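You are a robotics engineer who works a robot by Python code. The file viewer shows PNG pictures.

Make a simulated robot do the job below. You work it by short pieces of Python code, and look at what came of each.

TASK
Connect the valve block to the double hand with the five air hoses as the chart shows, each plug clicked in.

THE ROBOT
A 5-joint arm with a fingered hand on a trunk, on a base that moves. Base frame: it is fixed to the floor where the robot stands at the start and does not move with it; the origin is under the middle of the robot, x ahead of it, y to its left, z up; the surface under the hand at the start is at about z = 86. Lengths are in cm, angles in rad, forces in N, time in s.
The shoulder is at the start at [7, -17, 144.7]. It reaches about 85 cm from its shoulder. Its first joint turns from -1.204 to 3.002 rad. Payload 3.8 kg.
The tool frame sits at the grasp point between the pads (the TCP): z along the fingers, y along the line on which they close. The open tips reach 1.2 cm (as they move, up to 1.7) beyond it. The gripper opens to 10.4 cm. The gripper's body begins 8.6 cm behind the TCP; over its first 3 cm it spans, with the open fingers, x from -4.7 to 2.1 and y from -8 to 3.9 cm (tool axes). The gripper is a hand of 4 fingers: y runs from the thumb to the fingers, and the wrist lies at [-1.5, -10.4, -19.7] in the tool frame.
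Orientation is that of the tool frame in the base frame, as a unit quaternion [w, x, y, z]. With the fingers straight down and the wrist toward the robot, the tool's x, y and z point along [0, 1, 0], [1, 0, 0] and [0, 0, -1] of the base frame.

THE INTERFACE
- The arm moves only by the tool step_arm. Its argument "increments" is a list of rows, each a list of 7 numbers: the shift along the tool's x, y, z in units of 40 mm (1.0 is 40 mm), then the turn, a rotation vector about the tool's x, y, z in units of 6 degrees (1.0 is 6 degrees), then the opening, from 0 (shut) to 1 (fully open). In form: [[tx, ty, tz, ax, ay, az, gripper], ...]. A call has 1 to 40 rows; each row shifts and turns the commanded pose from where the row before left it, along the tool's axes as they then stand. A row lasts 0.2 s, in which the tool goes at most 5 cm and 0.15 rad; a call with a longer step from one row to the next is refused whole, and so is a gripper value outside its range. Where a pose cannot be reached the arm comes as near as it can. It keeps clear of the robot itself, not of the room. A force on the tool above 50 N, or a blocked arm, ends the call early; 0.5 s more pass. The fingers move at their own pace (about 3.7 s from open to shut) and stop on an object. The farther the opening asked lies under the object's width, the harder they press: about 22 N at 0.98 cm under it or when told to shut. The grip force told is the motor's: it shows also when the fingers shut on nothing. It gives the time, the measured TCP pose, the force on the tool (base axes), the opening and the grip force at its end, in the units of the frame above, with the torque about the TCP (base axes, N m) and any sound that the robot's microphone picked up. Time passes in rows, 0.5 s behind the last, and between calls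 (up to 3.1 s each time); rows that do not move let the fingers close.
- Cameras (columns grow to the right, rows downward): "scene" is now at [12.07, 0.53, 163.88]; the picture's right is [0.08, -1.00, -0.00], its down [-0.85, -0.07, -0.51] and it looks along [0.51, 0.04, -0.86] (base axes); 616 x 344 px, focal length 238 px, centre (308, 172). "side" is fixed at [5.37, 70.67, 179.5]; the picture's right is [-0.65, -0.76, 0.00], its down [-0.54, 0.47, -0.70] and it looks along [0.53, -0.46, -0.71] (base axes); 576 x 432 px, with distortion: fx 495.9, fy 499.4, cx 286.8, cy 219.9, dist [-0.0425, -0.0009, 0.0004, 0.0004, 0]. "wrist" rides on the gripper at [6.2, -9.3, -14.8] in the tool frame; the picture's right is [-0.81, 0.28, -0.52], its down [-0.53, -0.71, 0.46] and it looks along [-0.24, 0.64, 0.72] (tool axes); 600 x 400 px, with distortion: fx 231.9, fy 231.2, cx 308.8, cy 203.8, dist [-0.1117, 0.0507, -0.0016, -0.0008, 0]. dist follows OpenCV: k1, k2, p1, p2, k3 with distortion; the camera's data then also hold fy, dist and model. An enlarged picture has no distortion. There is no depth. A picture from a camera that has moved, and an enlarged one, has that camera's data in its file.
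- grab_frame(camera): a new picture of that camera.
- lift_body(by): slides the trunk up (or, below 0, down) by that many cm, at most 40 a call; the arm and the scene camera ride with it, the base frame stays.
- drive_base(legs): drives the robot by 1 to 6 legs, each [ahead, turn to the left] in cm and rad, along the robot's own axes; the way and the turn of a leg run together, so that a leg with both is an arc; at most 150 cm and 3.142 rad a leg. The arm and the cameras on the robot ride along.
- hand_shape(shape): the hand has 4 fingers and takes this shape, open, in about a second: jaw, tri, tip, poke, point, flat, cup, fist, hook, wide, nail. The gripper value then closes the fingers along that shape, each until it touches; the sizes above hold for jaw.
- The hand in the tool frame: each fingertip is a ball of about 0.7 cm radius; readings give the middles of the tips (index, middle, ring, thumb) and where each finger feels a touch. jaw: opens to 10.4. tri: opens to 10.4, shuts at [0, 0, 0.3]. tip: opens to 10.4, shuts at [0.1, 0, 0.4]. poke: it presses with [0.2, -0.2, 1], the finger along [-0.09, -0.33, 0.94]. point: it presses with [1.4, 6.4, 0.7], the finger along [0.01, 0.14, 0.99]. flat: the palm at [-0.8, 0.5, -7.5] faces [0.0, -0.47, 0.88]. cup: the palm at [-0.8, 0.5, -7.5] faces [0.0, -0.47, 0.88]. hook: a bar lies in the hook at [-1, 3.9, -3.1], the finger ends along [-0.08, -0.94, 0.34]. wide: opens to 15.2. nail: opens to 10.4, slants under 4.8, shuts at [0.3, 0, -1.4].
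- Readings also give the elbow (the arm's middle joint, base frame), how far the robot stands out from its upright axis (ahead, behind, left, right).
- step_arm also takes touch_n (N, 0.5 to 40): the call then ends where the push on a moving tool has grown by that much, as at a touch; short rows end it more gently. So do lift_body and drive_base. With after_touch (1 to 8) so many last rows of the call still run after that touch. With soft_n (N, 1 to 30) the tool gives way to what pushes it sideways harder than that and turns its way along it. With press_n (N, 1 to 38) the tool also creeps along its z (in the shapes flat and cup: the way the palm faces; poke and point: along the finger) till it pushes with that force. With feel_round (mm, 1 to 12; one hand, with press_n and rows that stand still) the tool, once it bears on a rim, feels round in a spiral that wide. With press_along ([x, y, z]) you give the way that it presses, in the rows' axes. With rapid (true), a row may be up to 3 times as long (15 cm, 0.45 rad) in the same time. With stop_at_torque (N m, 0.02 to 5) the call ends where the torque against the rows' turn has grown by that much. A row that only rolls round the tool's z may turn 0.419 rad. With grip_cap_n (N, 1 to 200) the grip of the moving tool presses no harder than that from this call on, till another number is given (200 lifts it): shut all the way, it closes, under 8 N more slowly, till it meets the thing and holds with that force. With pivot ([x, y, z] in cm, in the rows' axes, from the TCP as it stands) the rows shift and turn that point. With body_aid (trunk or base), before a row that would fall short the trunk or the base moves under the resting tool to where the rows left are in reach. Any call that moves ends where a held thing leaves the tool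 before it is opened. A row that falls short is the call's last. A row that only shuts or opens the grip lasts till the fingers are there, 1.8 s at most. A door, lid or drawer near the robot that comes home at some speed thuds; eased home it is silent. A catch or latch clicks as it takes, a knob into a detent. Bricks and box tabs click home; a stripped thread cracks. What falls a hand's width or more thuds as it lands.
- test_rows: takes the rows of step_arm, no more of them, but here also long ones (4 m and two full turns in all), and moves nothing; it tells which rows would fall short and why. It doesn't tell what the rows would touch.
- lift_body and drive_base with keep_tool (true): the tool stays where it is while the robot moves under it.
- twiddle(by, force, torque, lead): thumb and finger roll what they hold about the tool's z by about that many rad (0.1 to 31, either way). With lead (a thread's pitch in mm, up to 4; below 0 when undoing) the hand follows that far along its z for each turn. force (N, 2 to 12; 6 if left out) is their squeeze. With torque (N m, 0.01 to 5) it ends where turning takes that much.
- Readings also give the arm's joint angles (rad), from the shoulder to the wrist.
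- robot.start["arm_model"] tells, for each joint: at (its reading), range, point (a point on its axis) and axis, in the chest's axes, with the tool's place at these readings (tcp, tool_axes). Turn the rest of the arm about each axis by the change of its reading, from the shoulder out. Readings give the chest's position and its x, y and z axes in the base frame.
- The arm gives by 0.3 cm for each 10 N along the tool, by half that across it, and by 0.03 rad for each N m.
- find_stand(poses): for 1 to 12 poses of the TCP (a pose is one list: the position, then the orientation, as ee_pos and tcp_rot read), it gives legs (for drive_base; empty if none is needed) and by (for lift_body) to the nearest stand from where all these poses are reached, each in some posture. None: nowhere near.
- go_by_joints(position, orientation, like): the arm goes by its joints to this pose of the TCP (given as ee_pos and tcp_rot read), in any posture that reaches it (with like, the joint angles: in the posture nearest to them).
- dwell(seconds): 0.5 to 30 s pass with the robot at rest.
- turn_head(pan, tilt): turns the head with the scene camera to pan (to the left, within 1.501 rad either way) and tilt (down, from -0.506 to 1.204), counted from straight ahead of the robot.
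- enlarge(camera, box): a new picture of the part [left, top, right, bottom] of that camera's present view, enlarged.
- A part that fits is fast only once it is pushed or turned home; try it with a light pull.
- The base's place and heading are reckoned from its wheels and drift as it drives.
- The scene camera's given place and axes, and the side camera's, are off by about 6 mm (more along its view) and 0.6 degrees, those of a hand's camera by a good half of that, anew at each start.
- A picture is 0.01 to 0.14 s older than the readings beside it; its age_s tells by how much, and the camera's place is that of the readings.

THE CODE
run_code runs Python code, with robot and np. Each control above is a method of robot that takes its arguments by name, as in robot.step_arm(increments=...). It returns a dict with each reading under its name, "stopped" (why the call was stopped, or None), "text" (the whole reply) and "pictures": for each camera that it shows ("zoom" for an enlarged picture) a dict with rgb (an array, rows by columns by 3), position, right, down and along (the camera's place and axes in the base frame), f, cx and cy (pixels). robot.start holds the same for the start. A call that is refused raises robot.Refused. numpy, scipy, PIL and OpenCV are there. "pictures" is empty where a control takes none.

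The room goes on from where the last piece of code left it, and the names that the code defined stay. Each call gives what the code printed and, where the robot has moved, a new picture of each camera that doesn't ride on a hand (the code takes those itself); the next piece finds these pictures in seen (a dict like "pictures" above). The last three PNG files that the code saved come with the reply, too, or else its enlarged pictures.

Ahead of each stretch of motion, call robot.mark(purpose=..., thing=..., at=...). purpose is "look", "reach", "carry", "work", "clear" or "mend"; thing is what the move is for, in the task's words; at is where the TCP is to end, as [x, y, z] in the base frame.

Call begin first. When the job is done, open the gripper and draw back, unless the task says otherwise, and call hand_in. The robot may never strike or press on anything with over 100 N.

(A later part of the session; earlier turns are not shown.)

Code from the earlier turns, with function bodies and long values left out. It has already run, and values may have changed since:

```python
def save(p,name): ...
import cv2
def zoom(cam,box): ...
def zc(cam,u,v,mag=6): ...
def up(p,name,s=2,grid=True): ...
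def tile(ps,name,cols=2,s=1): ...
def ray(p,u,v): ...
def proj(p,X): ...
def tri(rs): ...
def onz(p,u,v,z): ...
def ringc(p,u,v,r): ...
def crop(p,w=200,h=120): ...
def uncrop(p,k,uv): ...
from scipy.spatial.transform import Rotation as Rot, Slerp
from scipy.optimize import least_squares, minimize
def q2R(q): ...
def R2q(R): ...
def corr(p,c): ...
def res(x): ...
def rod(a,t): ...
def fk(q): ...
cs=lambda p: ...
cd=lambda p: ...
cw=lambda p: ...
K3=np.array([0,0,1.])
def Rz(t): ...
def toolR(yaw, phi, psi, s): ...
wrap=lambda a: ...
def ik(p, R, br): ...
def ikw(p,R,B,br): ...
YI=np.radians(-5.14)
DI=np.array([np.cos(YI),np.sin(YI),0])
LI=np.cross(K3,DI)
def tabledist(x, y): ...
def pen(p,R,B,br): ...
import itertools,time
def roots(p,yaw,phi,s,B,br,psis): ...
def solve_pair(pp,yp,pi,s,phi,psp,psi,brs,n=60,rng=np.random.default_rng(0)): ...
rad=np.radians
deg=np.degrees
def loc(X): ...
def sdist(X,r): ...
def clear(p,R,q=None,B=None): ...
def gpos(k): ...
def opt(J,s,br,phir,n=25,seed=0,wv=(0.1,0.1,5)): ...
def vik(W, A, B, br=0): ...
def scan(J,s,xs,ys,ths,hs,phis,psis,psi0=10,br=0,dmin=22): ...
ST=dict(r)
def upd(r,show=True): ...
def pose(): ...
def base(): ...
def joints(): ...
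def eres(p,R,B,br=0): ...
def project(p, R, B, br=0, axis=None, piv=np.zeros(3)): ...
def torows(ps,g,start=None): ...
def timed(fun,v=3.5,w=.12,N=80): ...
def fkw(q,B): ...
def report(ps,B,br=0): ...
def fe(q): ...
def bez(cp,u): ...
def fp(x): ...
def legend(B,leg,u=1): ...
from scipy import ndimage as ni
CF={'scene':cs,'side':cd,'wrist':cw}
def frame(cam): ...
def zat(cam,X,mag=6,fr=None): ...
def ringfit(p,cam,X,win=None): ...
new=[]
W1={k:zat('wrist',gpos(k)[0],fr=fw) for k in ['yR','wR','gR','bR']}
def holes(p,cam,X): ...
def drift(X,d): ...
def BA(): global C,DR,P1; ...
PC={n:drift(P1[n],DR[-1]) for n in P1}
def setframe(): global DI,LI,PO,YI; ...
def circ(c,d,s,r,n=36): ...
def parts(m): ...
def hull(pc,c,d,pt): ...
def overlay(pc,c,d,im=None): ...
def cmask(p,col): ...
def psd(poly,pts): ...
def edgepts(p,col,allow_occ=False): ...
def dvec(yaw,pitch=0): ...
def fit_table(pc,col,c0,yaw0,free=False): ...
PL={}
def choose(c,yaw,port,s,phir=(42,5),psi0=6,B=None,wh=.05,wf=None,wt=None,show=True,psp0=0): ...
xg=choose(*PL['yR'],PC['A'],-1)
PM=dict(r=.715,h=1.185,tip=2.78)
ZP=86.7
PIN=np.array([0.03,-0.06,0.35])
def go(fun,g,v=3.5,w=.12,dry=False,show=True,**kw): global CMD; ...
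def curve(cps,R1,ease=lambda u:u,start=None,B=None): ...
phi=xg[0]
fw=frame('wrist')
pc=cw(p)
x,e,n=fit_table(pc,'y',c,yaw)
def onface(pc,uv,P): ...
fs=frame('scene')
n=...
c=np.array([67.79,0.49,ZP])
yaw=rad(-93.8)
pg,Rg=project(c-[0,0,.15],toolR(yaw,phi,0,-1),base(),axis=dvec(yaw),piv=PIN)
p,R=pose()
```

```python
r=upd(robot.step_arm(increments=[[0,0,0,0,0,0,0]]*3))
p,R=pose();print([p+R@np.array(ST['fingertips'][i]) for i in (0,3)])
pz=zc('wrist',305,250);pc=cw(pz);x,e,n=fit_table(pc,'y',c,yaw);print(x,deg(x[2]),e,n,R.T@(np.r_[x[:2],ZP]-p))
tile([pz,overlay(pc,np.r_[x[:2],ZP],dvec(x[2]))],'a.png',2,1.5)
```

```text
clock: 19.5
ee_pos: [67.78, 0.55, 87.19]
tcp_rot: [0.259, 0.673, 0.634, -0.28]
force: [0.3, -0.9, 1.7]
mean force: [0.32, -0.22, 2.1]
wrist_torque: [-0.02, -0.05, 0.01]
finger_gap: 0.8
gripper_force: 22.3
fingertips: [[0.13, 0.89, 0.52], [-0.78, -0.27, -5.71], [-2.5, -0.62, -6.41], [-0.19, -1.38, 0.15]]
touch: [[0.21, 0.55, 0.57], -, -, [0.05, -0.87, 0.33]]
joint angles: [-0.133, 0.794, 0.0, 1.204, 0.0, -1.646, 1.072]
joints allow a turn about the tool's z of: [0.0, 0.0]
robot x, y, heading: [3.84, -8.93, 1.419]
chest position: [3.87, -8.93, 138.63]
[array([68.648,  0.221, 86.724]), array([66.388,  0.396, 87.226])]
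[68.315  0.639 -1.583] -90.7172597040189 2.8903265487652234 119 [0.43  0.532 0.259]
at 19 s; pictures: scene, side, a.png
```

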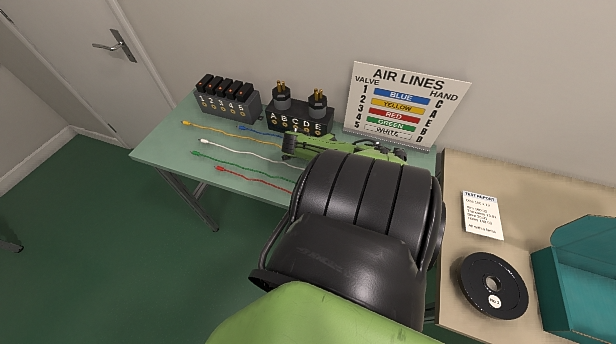

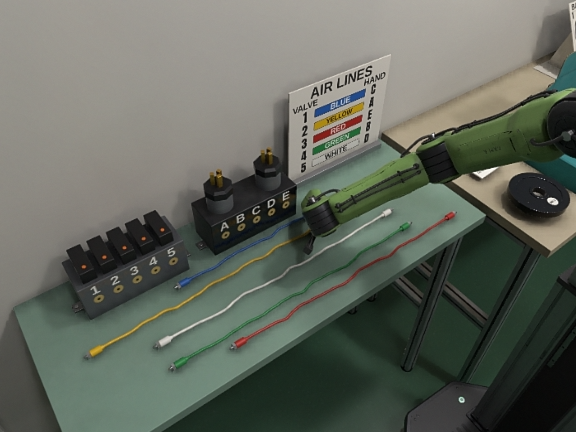

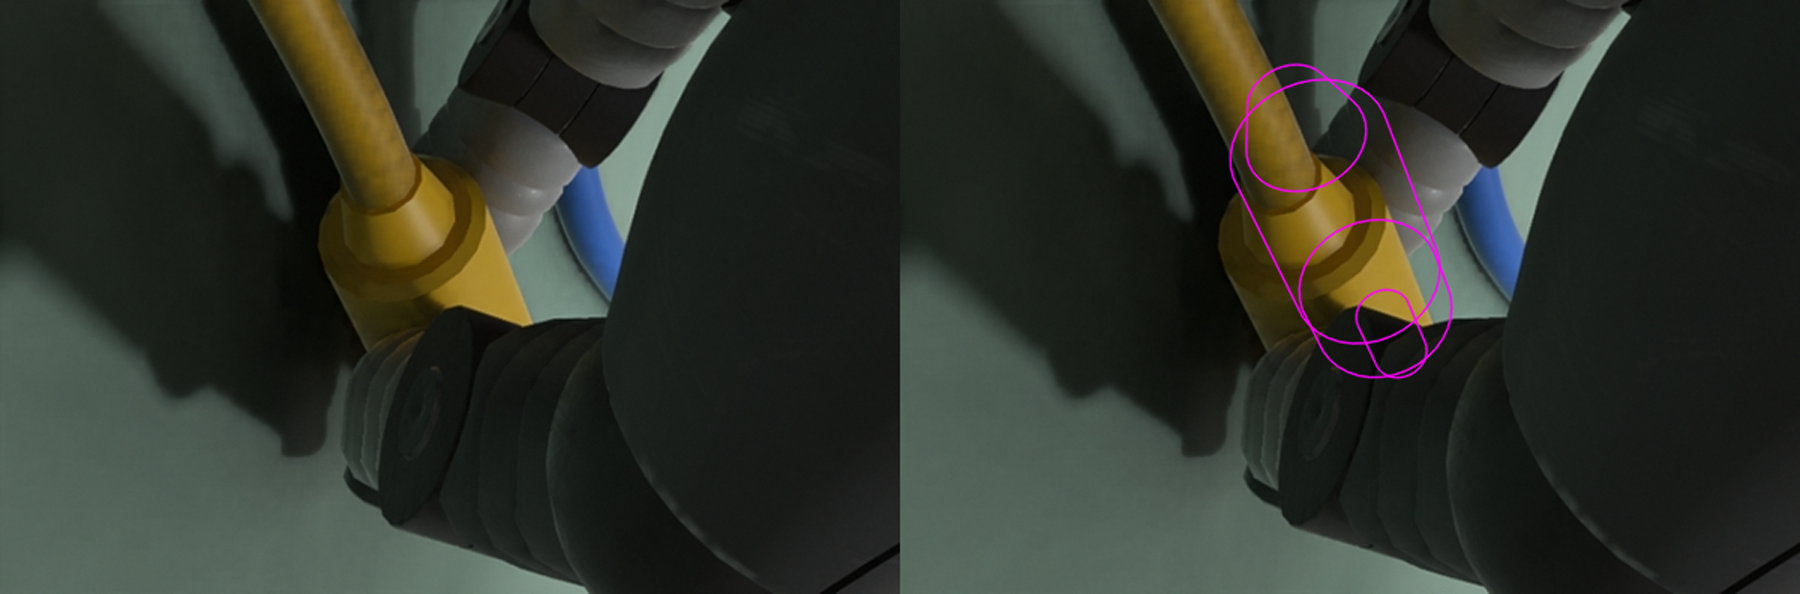

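```python
robot.mark(purpose='carry',thing='yellow air hose, right plug, to port A',at=(PC['A']-3.5*DI).round(1).tolist())
p,R=pose()
r=go(curve([p+[0,0,2],p+[-.7,1,4]],R),0,v=.9)
pz=zc('wrist',305,250)
tile([pz,frame('wrist')],'a.png',2,1.5)
```

```text
rows 7 qmin [-0.154  0.797  1.214 -1.8    1.063] qmax [-0.135  0.835  1.347 -1.657  1.071] dq 0.03 hand clr 1.21 arm clr 10.4 e 0.0
clock: 22.1
ee_pos: [67.13, 1.6, 91.25]
tcp_rot: [0.282, 0.67, 0.626, -0.283]
force: [-0.4, 0.2, 0.6]
wrist_torque: [0.01, 0.0, -0.02]
finger_gap: 1.18
gripper_force: 9.0
fingertips: [[0.15, 1.01, 0.39], [-0.84, -0.17, -5.87], [-2.43, -0.37, -6.56], [0.18, -1.46, 0.2]]
touch: [[0.16, 0.58, 0.36], -, -, [0.22, -0.86, 0.27]]
joint angles: [-0.154, 0.834, 0.0, 1.346, 0.0, -1.799, 1.063]
joints allow a turn about the tool's z of: [0.0, 0.0]
robot x, y, heading: [3.84, -8.93, 1.419]
chest position: [3.91, -8.92, 138.63]
err [0.05 0.05 0.06] [-0.139  0.204  0.083] None
at 23 s; pictures: scene, side, a.png
```

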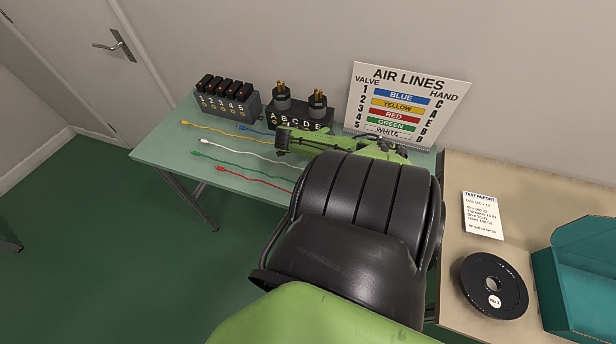

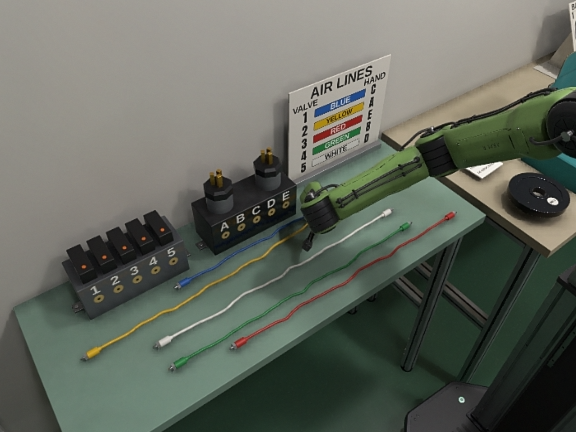

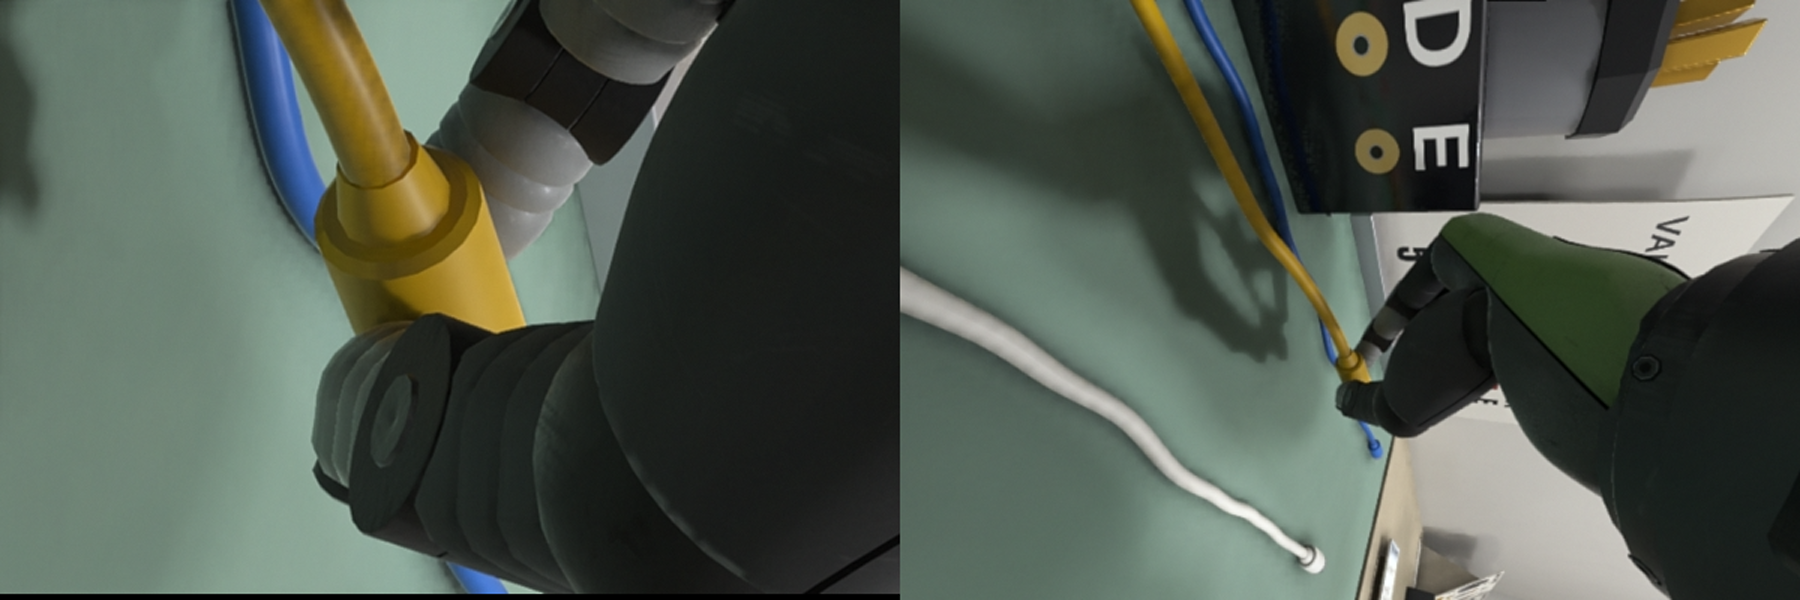

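```python
cT=np.array([0.2,-0.15,0.33]);dT=np.array([-np.cos(phi),0,np.sin(phi)])
def align(R,dT,d):
    a=R@dT;w=np.cross(a,d);n=np.linalg.norm(w)
    return R if n<1e-9 else rod(w/n,np.arctan2(n,a@d))@R
def inspose(tip,cT,dT,R=None,d=None):
    d=DI if d is None else d
    return project(tip,align(pose()[1] if R is None else R,dT,d),base(),axis=d,piv=cT+PM['tip']*dT)
pa,Ra=inspose(PC['A']-2*DI,cT,dT,toolR(YI,phi,0,-1));print(pa,deg(np.arcsin(Ra[2,1])))
p,R=pose()
r=go(curve([p+[-7,3,3],pa-8*DI+[0,-3,3],pa],Ra,ease=lambda u:1-(1-min(1,u/.85))**1.5),0,v=2.5,w=.11)
tile([zc('wrist',305,250,4),frame('wrist'),zat('side',pa),zat('scene',pa)],'a.png',2,1.5)
```

```text
[71.788 27.963 91.797] 3.4397323380751508
rows 19 qmin [-0.502  0.811  1.282 -1.797  0.059] qmax [-0.05   1.014  1.861 -0.524  1.055] dq 0.12 hand clr 3.09 arm clr 13.0 e 0.0
clock: 27.1
ee_pos: [71.88, 27.91, 91.79]
tcp_rot: [0.377, 0.059, 0.924, 0.011]
force: [0.3, -0.3, -0.5]
wrist_torque: [0.0, 0.01, -0.01]
finger_gap: 1.15
gripper_force: 9.7
fingertips: [[0.17, 0.85, 0.42], [-0.84, -0.17, -5.87], [-2.43, -0.37, -6.56], [-0.05, -1.54, 0.13]]
touch: [[0.14, 0.47, 0.43], -, -, [-0.03, -1.01, 0.26]]
joint angles: [-0.056, 0.815, 0.0, 1.283, 0.0, -0.518, 0.068]
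joints allow a turn about the tool's z of: [0.0, 0.0]
robot x, y, heading: [3.84, -8.93, 1.419]
chest position: [3.91, -8.92, 138.63]
err [ 0.092 -0.053 -0.007] [0.287 0.075 0.065] None
at 27 s; pictures: scene, side, a.png
```

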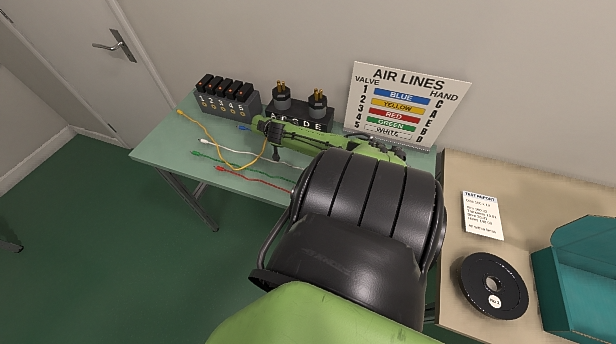

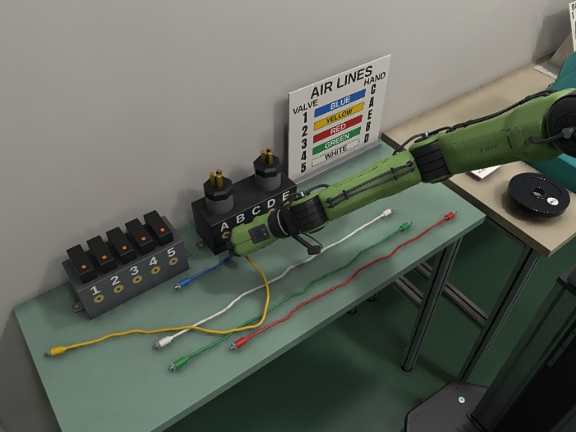

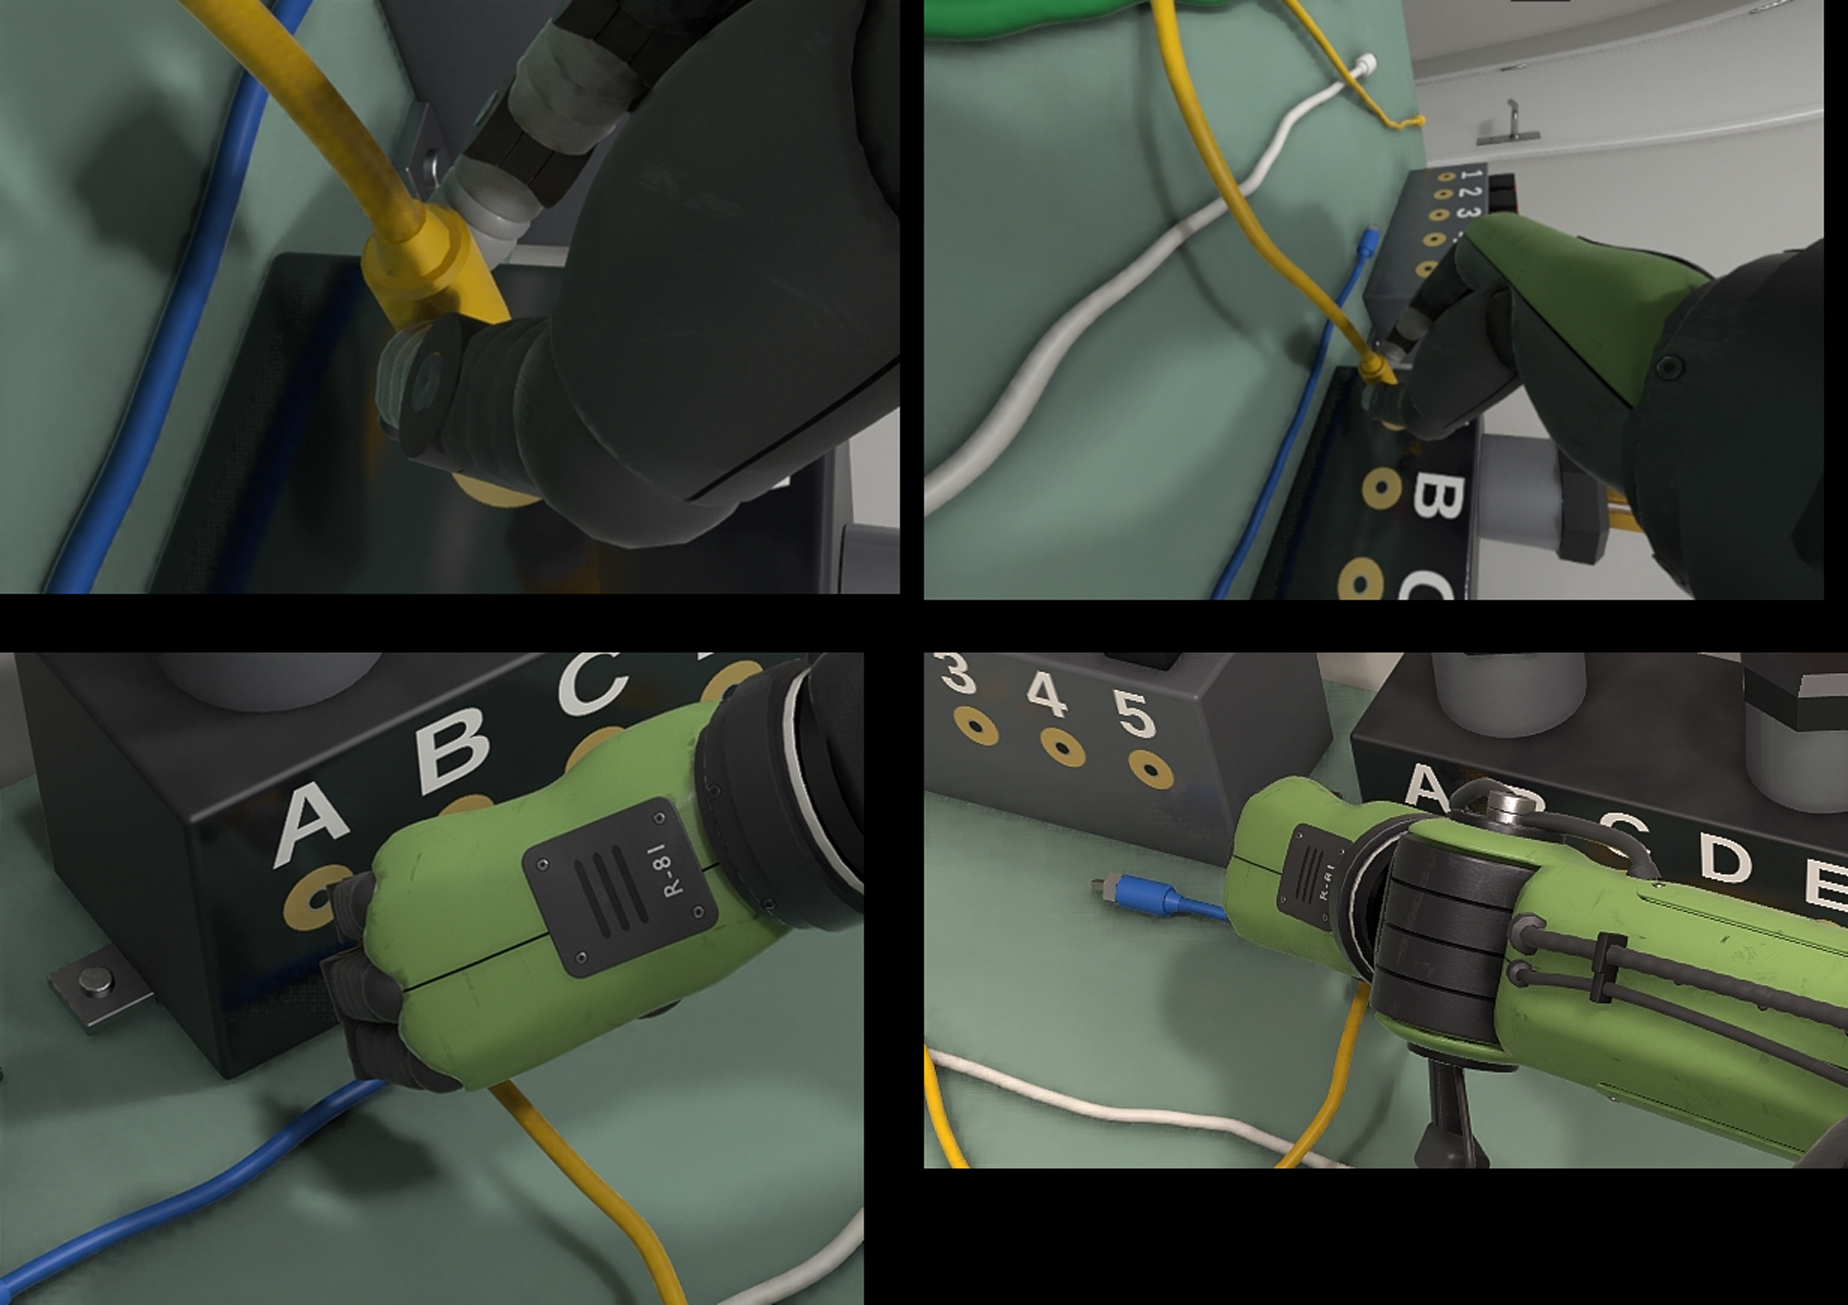

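```python
def toolcam(p):
    P,R=pose();q=dict(cw(p));q['position']=R.T@(q['position']-P)
    for k in ('right','down','along'):q[k]=R.T@q[k]
    return q
def portobs(ns,cam='wrist'):
    fr=frame(cam);out=[];W,H={'scene':(616,344),'wrist':(600,400)}[cam]
    for n in ns:
        u,v=proj(CF[cam](fr),PC[n])
        if not(5<u<W-5 and 5<v<H-5) or (PC[n]-fr['position'])@fr['along']<3: continue
        p=zat(cam,PC[n],fr=fr);h=holes(p,cam,PC[n]);pc=CF[cam](p)
        if h:
            o=onface(pc,h[0][0],PC[n])-PC[n]
            if np.linalg.norm(o)<2: out.append((n,pc,h[0][0]));print(n,'left %.2f up %.2f'%(o@LI,o[2]),round(h[0][1],2),end=' | ')
    print();return out
po=portobs('12345BCD')
pz=zc('wrist',305,250);tc=toolcam(pz);print({k:v for k,v in tc.items() if k!='rgb'})
im=np.clip(pz['rgb'].astype(float)*1.5,0,255).astype('uint8')
tile([im[40:300,170:430],overlay(tc,cT,dT,im)[40:300,170:430]],'a.png',2,3.5)
tile([zc('side',60,350),po[-1][1],po[-2][1]],'b.png',2,1)
```

```text
1 left 1.03 up -0.06 1.24 | 2 left 0.93 up -0.04 1.21 | 3 left 0.83 up -0.03 1.2 | 4 left 0.73 up -0.01 1.23 | 5 left 0.62 up 0.00 1.19 | B left 0.25 up 0.08 1.18 | C left 0.16 up 0.10 1.21 | 
{'position': array([  6.27 ,  -9.11 , -15.029]), 'right': array([-0.811,  0.277, -0.516]), 'down': array([-0.533, -0.714,  0.455]), 'along': array([-0.243,  0.644,  0.726]), 'f': 1340.7, 'cx': 322.2, 'cy': -74.9, 'age_s': 0.101}
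at 27 s; pictures: a.png, b.png
```

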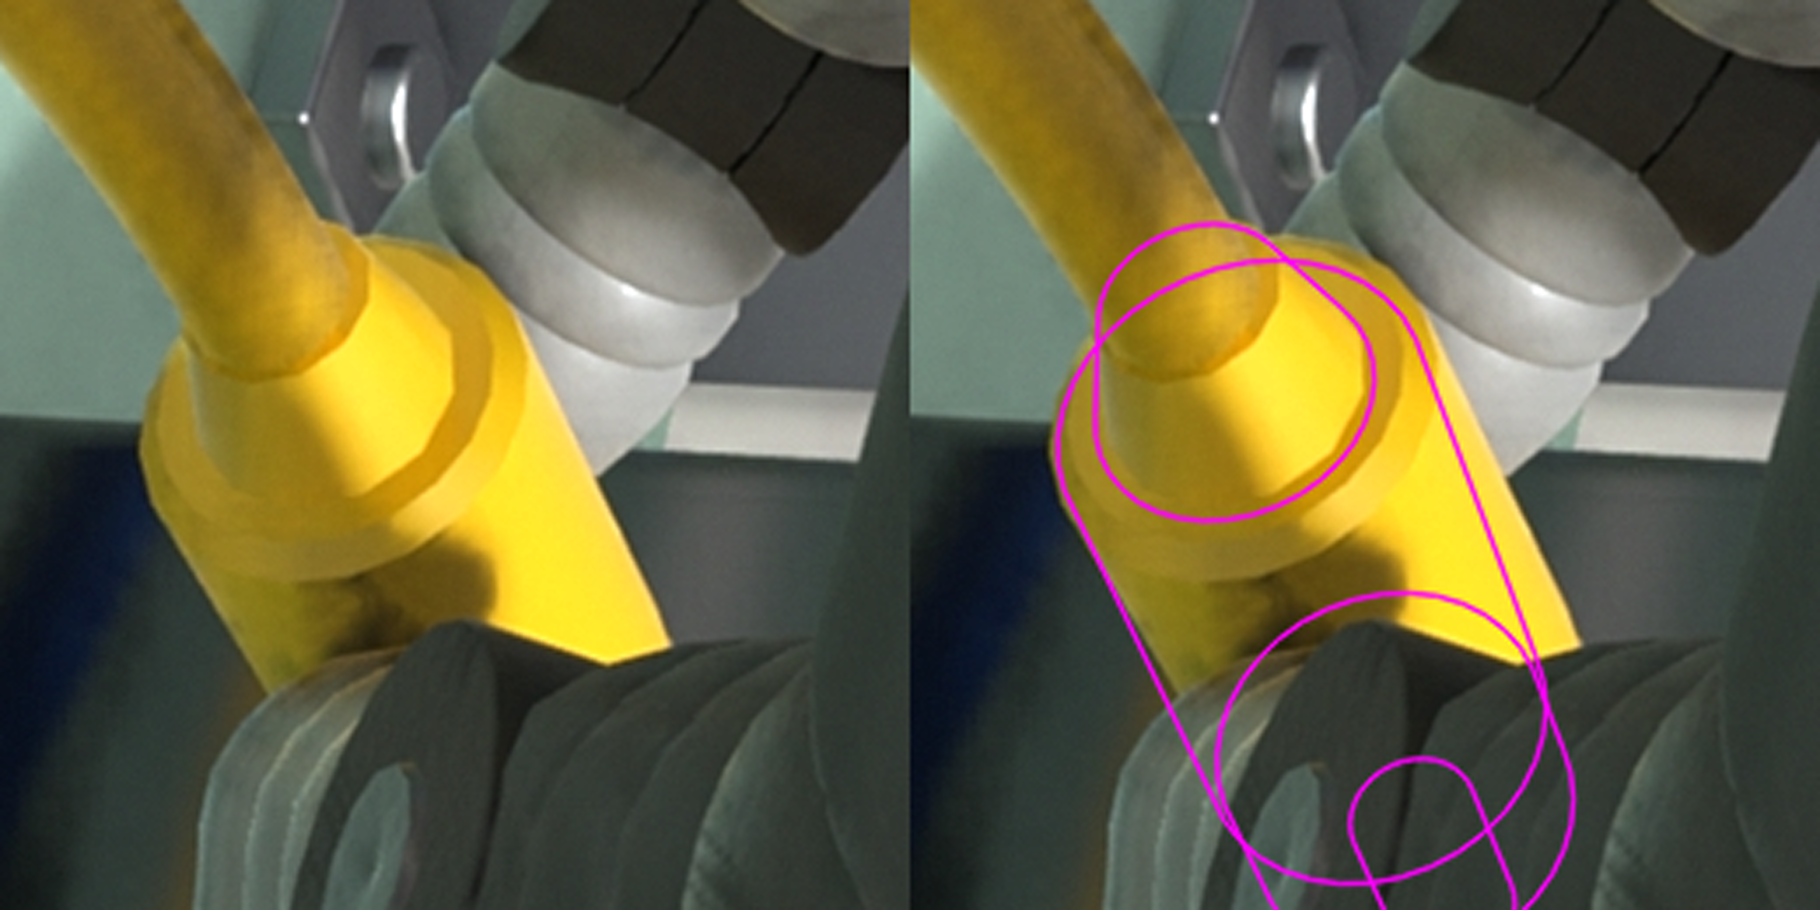

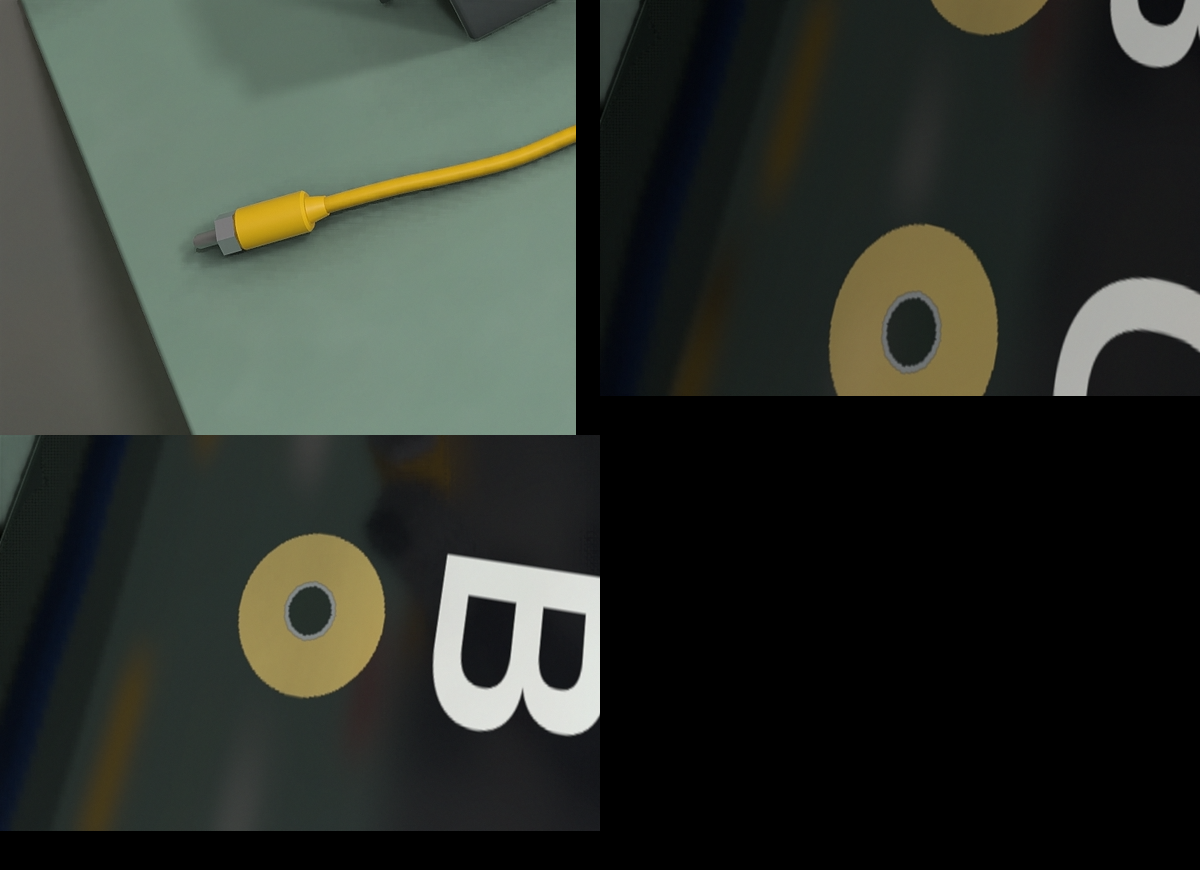

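```python
def portfit(po,n):
    def T(x,X): return Rot.from_rotvec(rad(x[3])*K3+rad(x[4])*DI).apply(X-PC[n])+PC[n]+x[0]*DI+x[1]*LI+x[2]*K3
    def f(x): return np.r_[np.concatenate([(proj(pc,T(x,PC[k]))-uv)/.6 for k,pc,uv in po]),x[:3]/.5,x[3:]/.3]
    so=least_squares(f,np.zeros(5));print('portfit',so.x,'sd',np.sqrt(np.diag(np.linalg.inv(so.jac.T@so.jac)))[:3],'cost',round(so.cost,1));return T(so.x,PC[n])
PA=portfit(po,'A')
mp={'side':[(152,503),(210,598),(268,692),(522,328),(596,485),(669,643)],0:[(141,445),(160,513),(200,557),(245,575),(300,581),(360,575),(420,549),(470,508),(505,460),(525,402),(525,350),(475,268),(430,245),(385,238),(150,395)],1:[(160,425),(178,482),(225,525),(305,540),(385,524),(447,476),(484,420),(492,370),(483,325)],2:[(200,440),(240,490),(310,505),(400,472),(440,420),(455,378),(450,330)],3:[(186,340),(220,372),(265,380),(320,365),(355,325),(369,280),(358,245),(335,222)]}
def unc(pts): return (np.array(pts)+.5)/3.5-.5+[170,40]
RIM=np.array([[-1.085,.7],[-1.185,.6],[-1.185,.48],[-1.785,.34]])
def dirT(a,b): return np.array([np.cos(a)*np.cos(b),np.sin(b),np.sin(a)*np.cos(b)])
def rays(tc,pts):
    pts=np.atleast_2d(pts);D=tc['along']+((pts[:,:1]-tc['cx'])*tc['right']+(pts[:,1:]-tc['cy'])*tc['down'])/tc['f'];return D/np.linalg.norm(D,axis=1)[:,None]
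def rimres(tc,c,d,pts,rim):
    o=tc['position'];r=[]
    for k,uv in pts.items():
        if len(uv)==0: continue
        D=rays(tc,uv)
        if k=='side':
            n=np.cross(D,d);n/=np.linalg.norm(n,axis=1)[:,None];r+=list((abs(n@(c-o))-rim[0,1])*2)
        else:
            cc=c+rim[k,0]*d;X=o+D*(((cc-o)@d)/(D@d))[:,None];r+=list(np.linalg.norm(X-cc,axis=1)-rim[k,1])
    return np.array(r)
pts={k:unc(v) for k,v in mp.items()}
def f(x):
    rim=RIM.copy();rim[0,0]=x[5];rim[1,1]=x[6];rim[2,1]=x[7];rim[3]=x[8:10];rim[0,1]=x[10]
    return np.r_[rimres(tc,x[:3],dirT(x[3],x[4]),pts,rim)/.01,(x[1]+.27)/.02]
so=least_squares(f,np.r_[cT,np.pi-phi,0,-1.085,.6,.48,-1.785,.34,.7]);x=so.x;print(x,180-deg(x[3]),deg(x[4]),so.cost,np.sqrt(np.diag(np.linalg.inv(so.jac.T@so.jac))))
print('tip',x[:3]+2.78*dirT(x[3],x[4]))
```

```text
portfit [-0.369  0.154  0.175  0.08  -0.204] sd [0.025 0.006 0.009] cost 0.9
[ 0.31  -0.271 -0.048  2.393  0.055 -1.086  0.634  0.49  -1.802  0.35   0.742] 42.91785484323671 3.166575513851852 9.945875006995001 [0.018 0.02  0.035 0.006 0.007 0.01  0.005 0.005 0.013 0.004 0.003]
tip [-1.723 -0.117  1.842]
at 27 s; pictures: none, as the robot has not moved
```

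```python
RIM=np.array([[-1.086,.743],[-1.185,.635],[-1.185,.49],[-1.80,.35]]);PM=dict(r=.743,h=1.185,tip=2.78)
def handmask(tc):
    im=cv2.GaussianBlur(np.asarray(tc['rgb']).astype('uint8'),(0,0),1);m=np.zeros(im.shape[:2],'uint8')
    th=np.array(ST['fingertips'][3]);u=proj(tc,th)
    poly=u+np.array([[-68,-12],[-55,-48],[-20,-66],[12,-74],[55,-66],[110,-68],[135,-170],[330,-300],[330,300],[-75,300],[-75,40]])
    cv2.fillPoly(m,[poly.astype('int32')],1);return m>0
def samples(tc,c,d,front=False):
    o=tc['position'];v=o-c;a=v-(v@d)*d;a/=np.linalg.norm(a);b=np.cross(d,a);S=[]
    for sg in (1,-1):
        for s in np.linspace(-.9,1.,24):
            n=sg*b+a*RIM[0,1]/(v@a);n/=np.linalg.norm(n);X=c+s*d+RIM[0,1]*n;S.append(('side',X,d))
    for k,span in [(0,125),(1,100),(2,100),(3,95)]:
        for t in rad(np.linspace(-span,span,24 if k<2 else 16)):
            S.append((k,c+RIM[k,0]*d+RIM[k,1]*(np.cos(t)*a+np.sin(t)*b),-np.sin(t)*a+np.cos(t)*b))
    X=np.array([s[1] for s in S]);T=np.array([s[2] for s in S]);u=proj(tc,X);t=proj(tc,X+.01*T)-u;t/=np.linalg.norm(t,axis=1)[:,None]
    return [s[0] for s in S],u,np.c_[t[:,1],-t[:,0]]
def grads(tc,sig):
    im=np.sqrt(np.asarray(tc['rgb']).astype('float32')+4)
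    return [np.dstack([ni.gaussian_filter(im[...,k],sig,order=o) for k in range(3)]) for o in ((0,1),(1,0))]
def gmag(G,u,n):
    u=u.astype('float32');sh=u.shape[:-1];uu=u.reshape(-1,1,2)
    gx,gy=[cv2.remap(g,uu,None,cv2.INTER_LINEAR).reshape(*sh,3) for g in G]
    return np.linalg.norm(gx*n[...,:1]+gy*n[...,1:],axis=-1)
def edgefit(tc,x0,tocd,prior,mask,steps):
    x=np.array(x0,float);steps=np.array(steps)
    G=grads(tc,1.6);rng=np.random.default_rng(0)
    def sc(x):
        k,u,n=samples(tc,*tocd(x));ok=~mask[np.clip(u[:,1].astype(int),0,mask.shape[0]-1),np.clip(u[:,0].astype(int),0,mask.shape[1]-1)]
        return np.sqrt(gmag(G,u,n))[ok].sum()/(ok.sum()+15)
    mu=x.copy();cov=np.diag(steps**2)
    for it in range(9):
        X=rng.multivariate_normal(mu,cov,350 if it<2 else 110);s=np.array([sc(v) for v in X]);E=X[np.argsort(-s)[:12]];cov=(E-mu).T@(E-mu)/12*.5+np.cov(E.T)*.5+np.diag((steps*.02)**2);mu=E.mean(0)
    x=E[0];G=grads(tc,.9)
    for w in (4,2.5,2):
        k,u,n=samples(tc,*tocd(x));ok=~mask[np.clip(u[:,1].astype(int),0,mask.shape[0]-1),np.clip(u[:,0].astype(int),0,mask.shape[1]-1)]
        ts=np.linspace(-w,w,41);U=u[:,None]+ts[None,:,None]*n[:,None];g=gmag(G,U,np.broadcast_to(n[:,None],U.shape));j=g.argmax(1)
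        ok&=(g.max(1)>.1)&(j>0)&(j<40);wt=np.maximum(0,g-.75*g.max(1)[:,None])*(abs(ts[None]-ts[j][:,None])<1.5);tt=(wt*ts).sum(1)/(wt.sum(1)+1e-9);E=u+tt[:,None]*n
        pts={kk:E[ok&np.array([a==kk for a in k])] for kk in set(k)}
        so=least_squares(lambda x:np.r_[rimres(tc,*tocd(x),pts,RIM)/.012,prior(x)],x,loss='soft_l1');x=so.x
    return x,E[ok],so.cost/ok.sum()
def inhand(c0,d0,wide=1):
    tc=toolcam(zc('wrist',305,250));ft=np.array(ST['fingertips']);mid=ft[0]*.53+ft[3]*.47
    m=handmask(tc);r0=c0-1.2*d0
    tocd=lambda x:(x[:3]+1.2*dirT(x[3],x[4]),dirT(x[3],x[4]))
    def prior(x):
        c,d=tocd(x);e=mid-c;e=e-(e@d)*d;return np.r_[[e[1]/.05]*6]
    x,E,cost=edgefit(tc,np.r_[r0,np.arctan2(d0[2],d0[0]),np.arcsin(d0[1])],tocd,prior,m,np.array([.13,.02,.2,.07,.05])*wide)
    c,d=tocd(x);e=mid-c
    print('inhand c',c,'phi %.1f yaw %.1f'%(deg(np.arctan2(d[2],abs(d[0]))),deg(x[4])),'tip',c+2.78*d,'axial %.2f'%(e@d),'off',e-(e@d)*d,'cost %.2f n %d'%(cost,len(E)))
    im=overlay(tc,c,d,np.clip(tc['rgb'].astype(float)*1.3,0,255));im=cv2.resize(im[40:340,150:450],None,fx=2,fy=2,interpolation=cv2.INTER_CUBIC)
    for u in E: cv2.circle(im,tuple(((u-[150,40])*2+.5).round().astype(int).tolist()),1,(0,255,255),-1)
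    return c,d,im
t=time.time();cT,dT,im=inhand(cT,dT);print(time.time()-t);tile([im],'a.png',1,1.5)
```

```text
inhand c [ 0.34  -0.306 -0.117] phi 42.6 yaw 3.4 tip [-1.702 -0.14   1.762] axial 0.47 off [0.075 0.005 0.081] cost 0.13 n 112
3.1492152214050293
at 27 s; pictures: a.png
```

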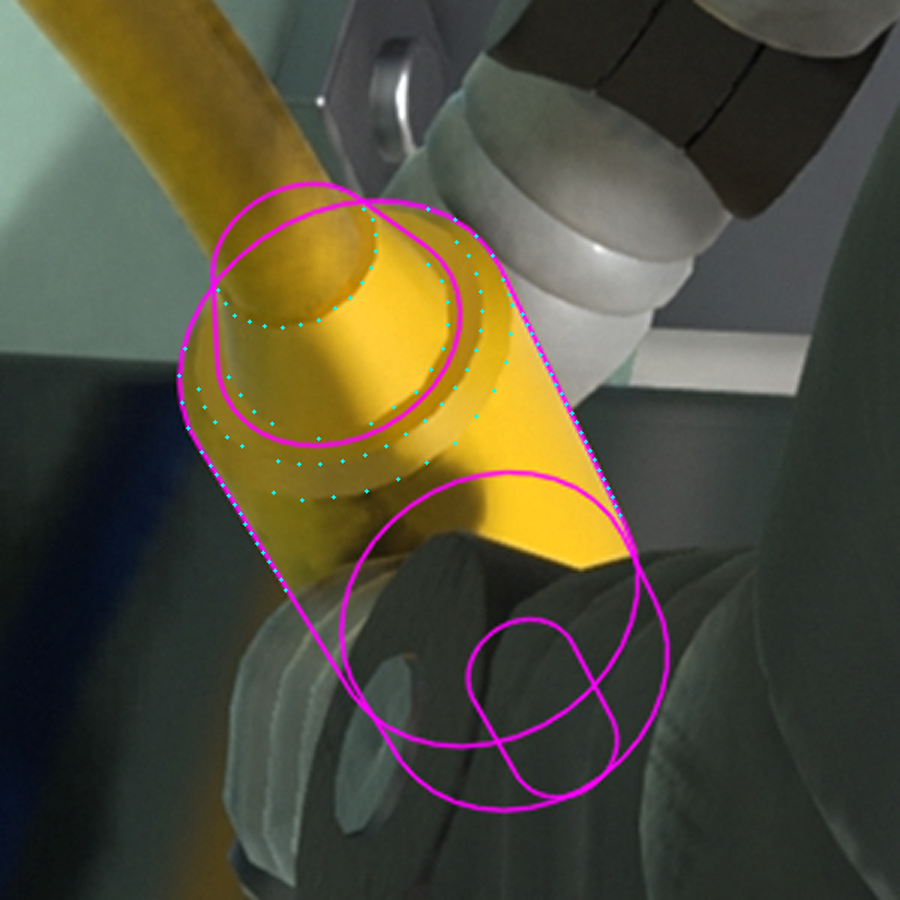

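```python
RIM[:,1]*=1.004
def state(PP):
    p,R=pose();t=p+R@(cT+2.78*dT)-PP;d=R@dT
    print('PIN depth %.2f left %.2f up %.2f | yaw %.1f pitch %.1f roll %.1f'%(t@DI,t@LI,t[2],deg(np.arcsin(d@LI)),deg(np.arcsin(d[2])),deg(np.arcsin(R[2,1]))));return np.array([t@DI,t@LI,t[2]])
pa,Ra=inspose(PA-.45*DI,cT,dT)
r=go(curve([pa-.6*DI,pa],Ra),0,v=.8)
PA=portfit(portobs('1345BCD'),'A');cT,dT,im=inhand(cT,dT,.6);state(PA);tile([im,zat('side',PA)],'a.png',2,1.3)
```

```text
rows 4 qmin [-0.045  0.811  1.206 -0.51   0.07 ] qmax [-0.009  0.812  1.267 -0.485  0.116] dq 0.02 hand clr 2.98 arm clr 11.5 e 0.0
clock: 28.9
ee_pos: [73.35, 27.92, 91.92]
tcp_rot: [0.361, 0.096, 0.927, 0.021]
force: [-0.1, -0.7, 0.2]
wrist_torque: [0.03, 0.04, -0.03]
finger_gap: 1.14
gripper_force: 10.1
fingertips: [[0.17, 0.85, 0.42], [-0.84, -0.17, -5.87], [-2.43, -0.37, -6.56], [0.14, -1.42, 0.13]]
touch: [[0.26, 0.51, 0.41], -, -, [0.07, -0.88, 0.26]]
joint angles: [-0.021, 0.819, 0.0, 1.223, 0.0, -0.496, 0.129]
joints allow a turn about the tool's z of: [0.0, 0.0]
robot x, y, heading: [3.84, -8.93, 1.419]
chest position: [3.92, -8.92, 138.63]
err [-0.075 -0.172  0.158] [ 0.079  0.204 -0.117] None
1 left 0.53 up -0.21 1.28 | 3 left 0.43 up -0.17 1.23 | 4 left 0.35 up -0.16 1.22 | 5 left 0.27 up -0.13 1.22 | B left 0.07 up -0.06 1.23 | C left 0.02 up -0.05 1.21 | 
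portfit [-0.201  0.026 -0.013  0.048 -0.198] sd [0.022 0.005 0.009] cost 1.0
inhand c [ 0.462 -0.31   0.253] phi 42.7 yaw -1.4 tip [-1.58  -0.38   2.139] axial 0.24 off [-0.128  0.099 -0.134] cost 0.26 n 110
PIN depth -0.53 left -0.26 up -0.05 | yaw -4.9 pitch -0.8 roll 6.2
at 31 s; pictures: scene, side, a.png
```

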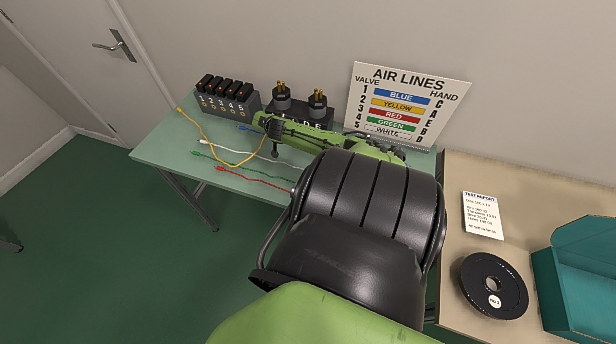

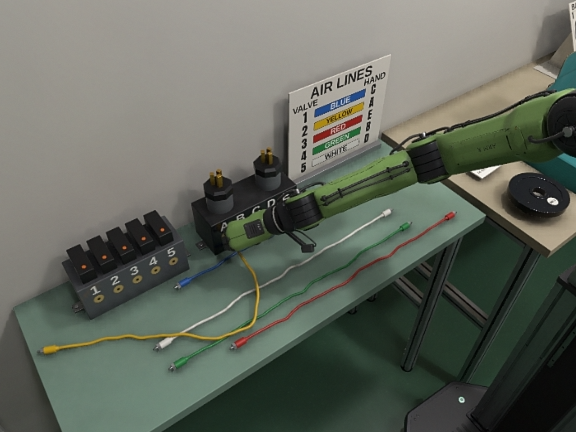

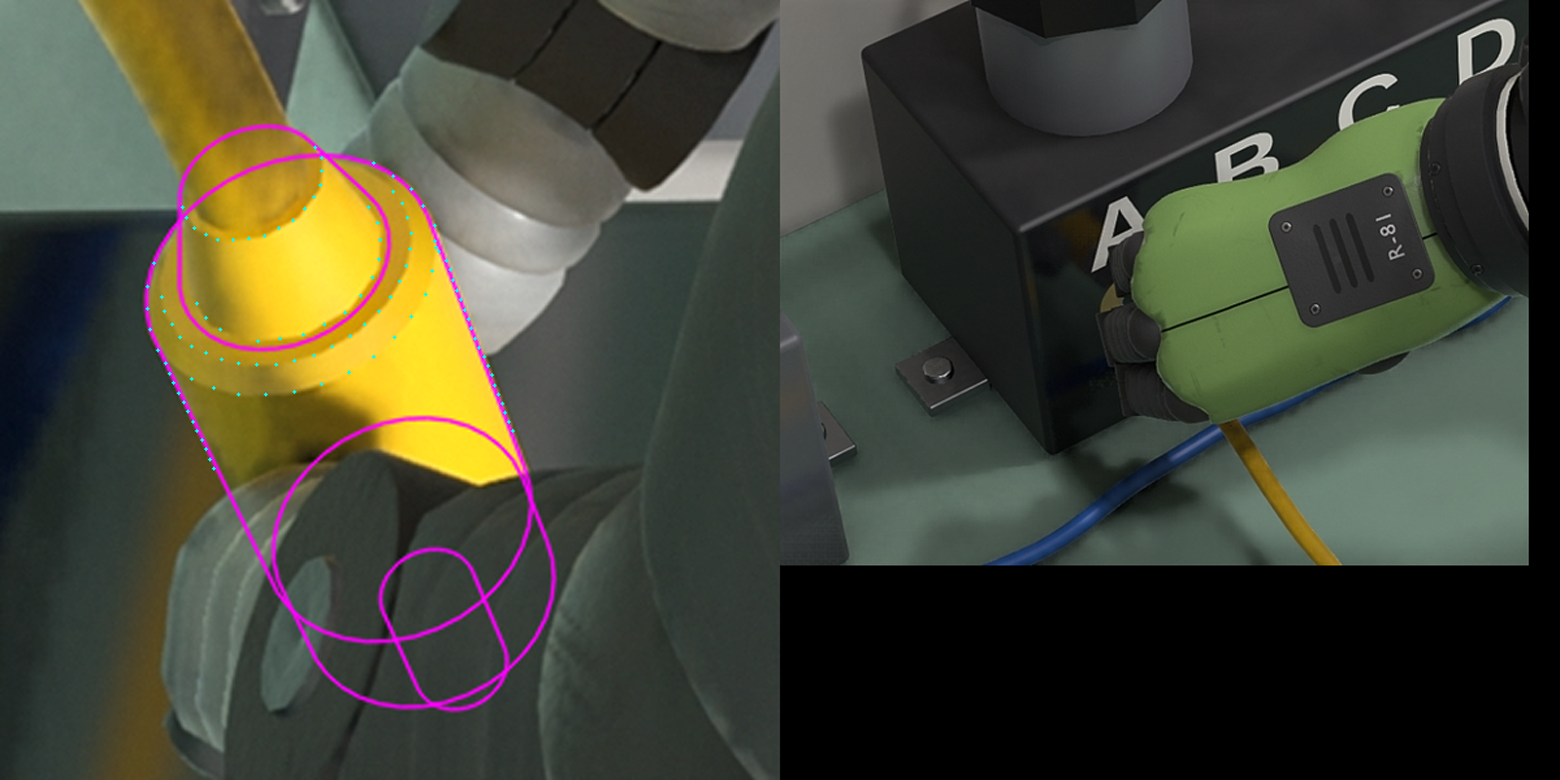

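```python
ims=[]
for i in range(4):
    r=upd(robot.dwell(seconds=.5+.13*i),False);print(r['clock'],r['ee_pos'],r['fingertips'][0],r['fingertips'][3],r['gripper_force'],r['finger_gap'],r.get('mean force'))
    cT,dT,im=inhand(cT,dT);state(PA);ims.append(im)
tile(ims,'a.png',2,1)
```

```text
31.8 [73.35, 27.94, 91.92] [0.08, 1.04, 0.41] [0.14, -1.42, 0.13] 9.8 1.14 [-0.11, 0.13, -0.21]
inhand c [ 0.451 -0.328  0.26 ] phi 42.6 yaw -1.3 tip [-1.594 -0.389  2.142] axial 0.26 off [-0.152  0.217 -0.158] cost 0.36 n 111
PIN depth -0.52 left -0.26 up -0.04 | yaw -4.9 pitch -0.7 roll 6.3
32.4 [73.35, 27.94, 91.92] [0.08, 1.04, 0.41] [0.14, -1.42, 0.13] 9.7 1.14 [0.18, -0.02, 0.03]
inhand c [ 0.451 -0.328  0.26 ] phi 42.6 yaw -1.3 tip [-1.595 -0.389  2.142] axial 0.26 off [-0.152  0.217 -0.158] cost 0.35 n 110
PIN depth -0.52 left -0.26 up -0.04 | yaw -4.9 pitch -0.7 roll 6.3
33.2 [73.35, 27.94, 91.92] [0.08, 1.04, 0.41] [0.14, -1.42, 0.13] 9.7 1.14 [0.04, -0.23, 0.01]
inhand c [ 0.45  -0.328  0.261] phi 42.6 yaw -1.3 tip [-1.596 -0.39   2.141] axial 0.26 off [-0.151  0.218 -0.158] cost 0.35 n 110
PIN depth -0.52 left -0.26 up -0.04 | yaw -4.9 pitch -0.7 roll 6.3
34.1 [73.35, 27.94, 91.92] [0.08, 1.04, 0.41] [0.14, -1.42, 0.13] 9.9 1.14 [0.14, -0.06, -0.05]
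inhand c [ 0.449 -0.326  0.263] phi 42.6 yaw -1.3 tip [-1.597 -0.388  2.144] axial 0.26 off [-0.152  0.216 -0.158] cost 0.36 n 108
PIN depth -0.51 left -0.26 up -0.04 | yaw -4.9 pitch -0.7 roll 6.3
at 34 s; pictures: scene, side, a.png
```

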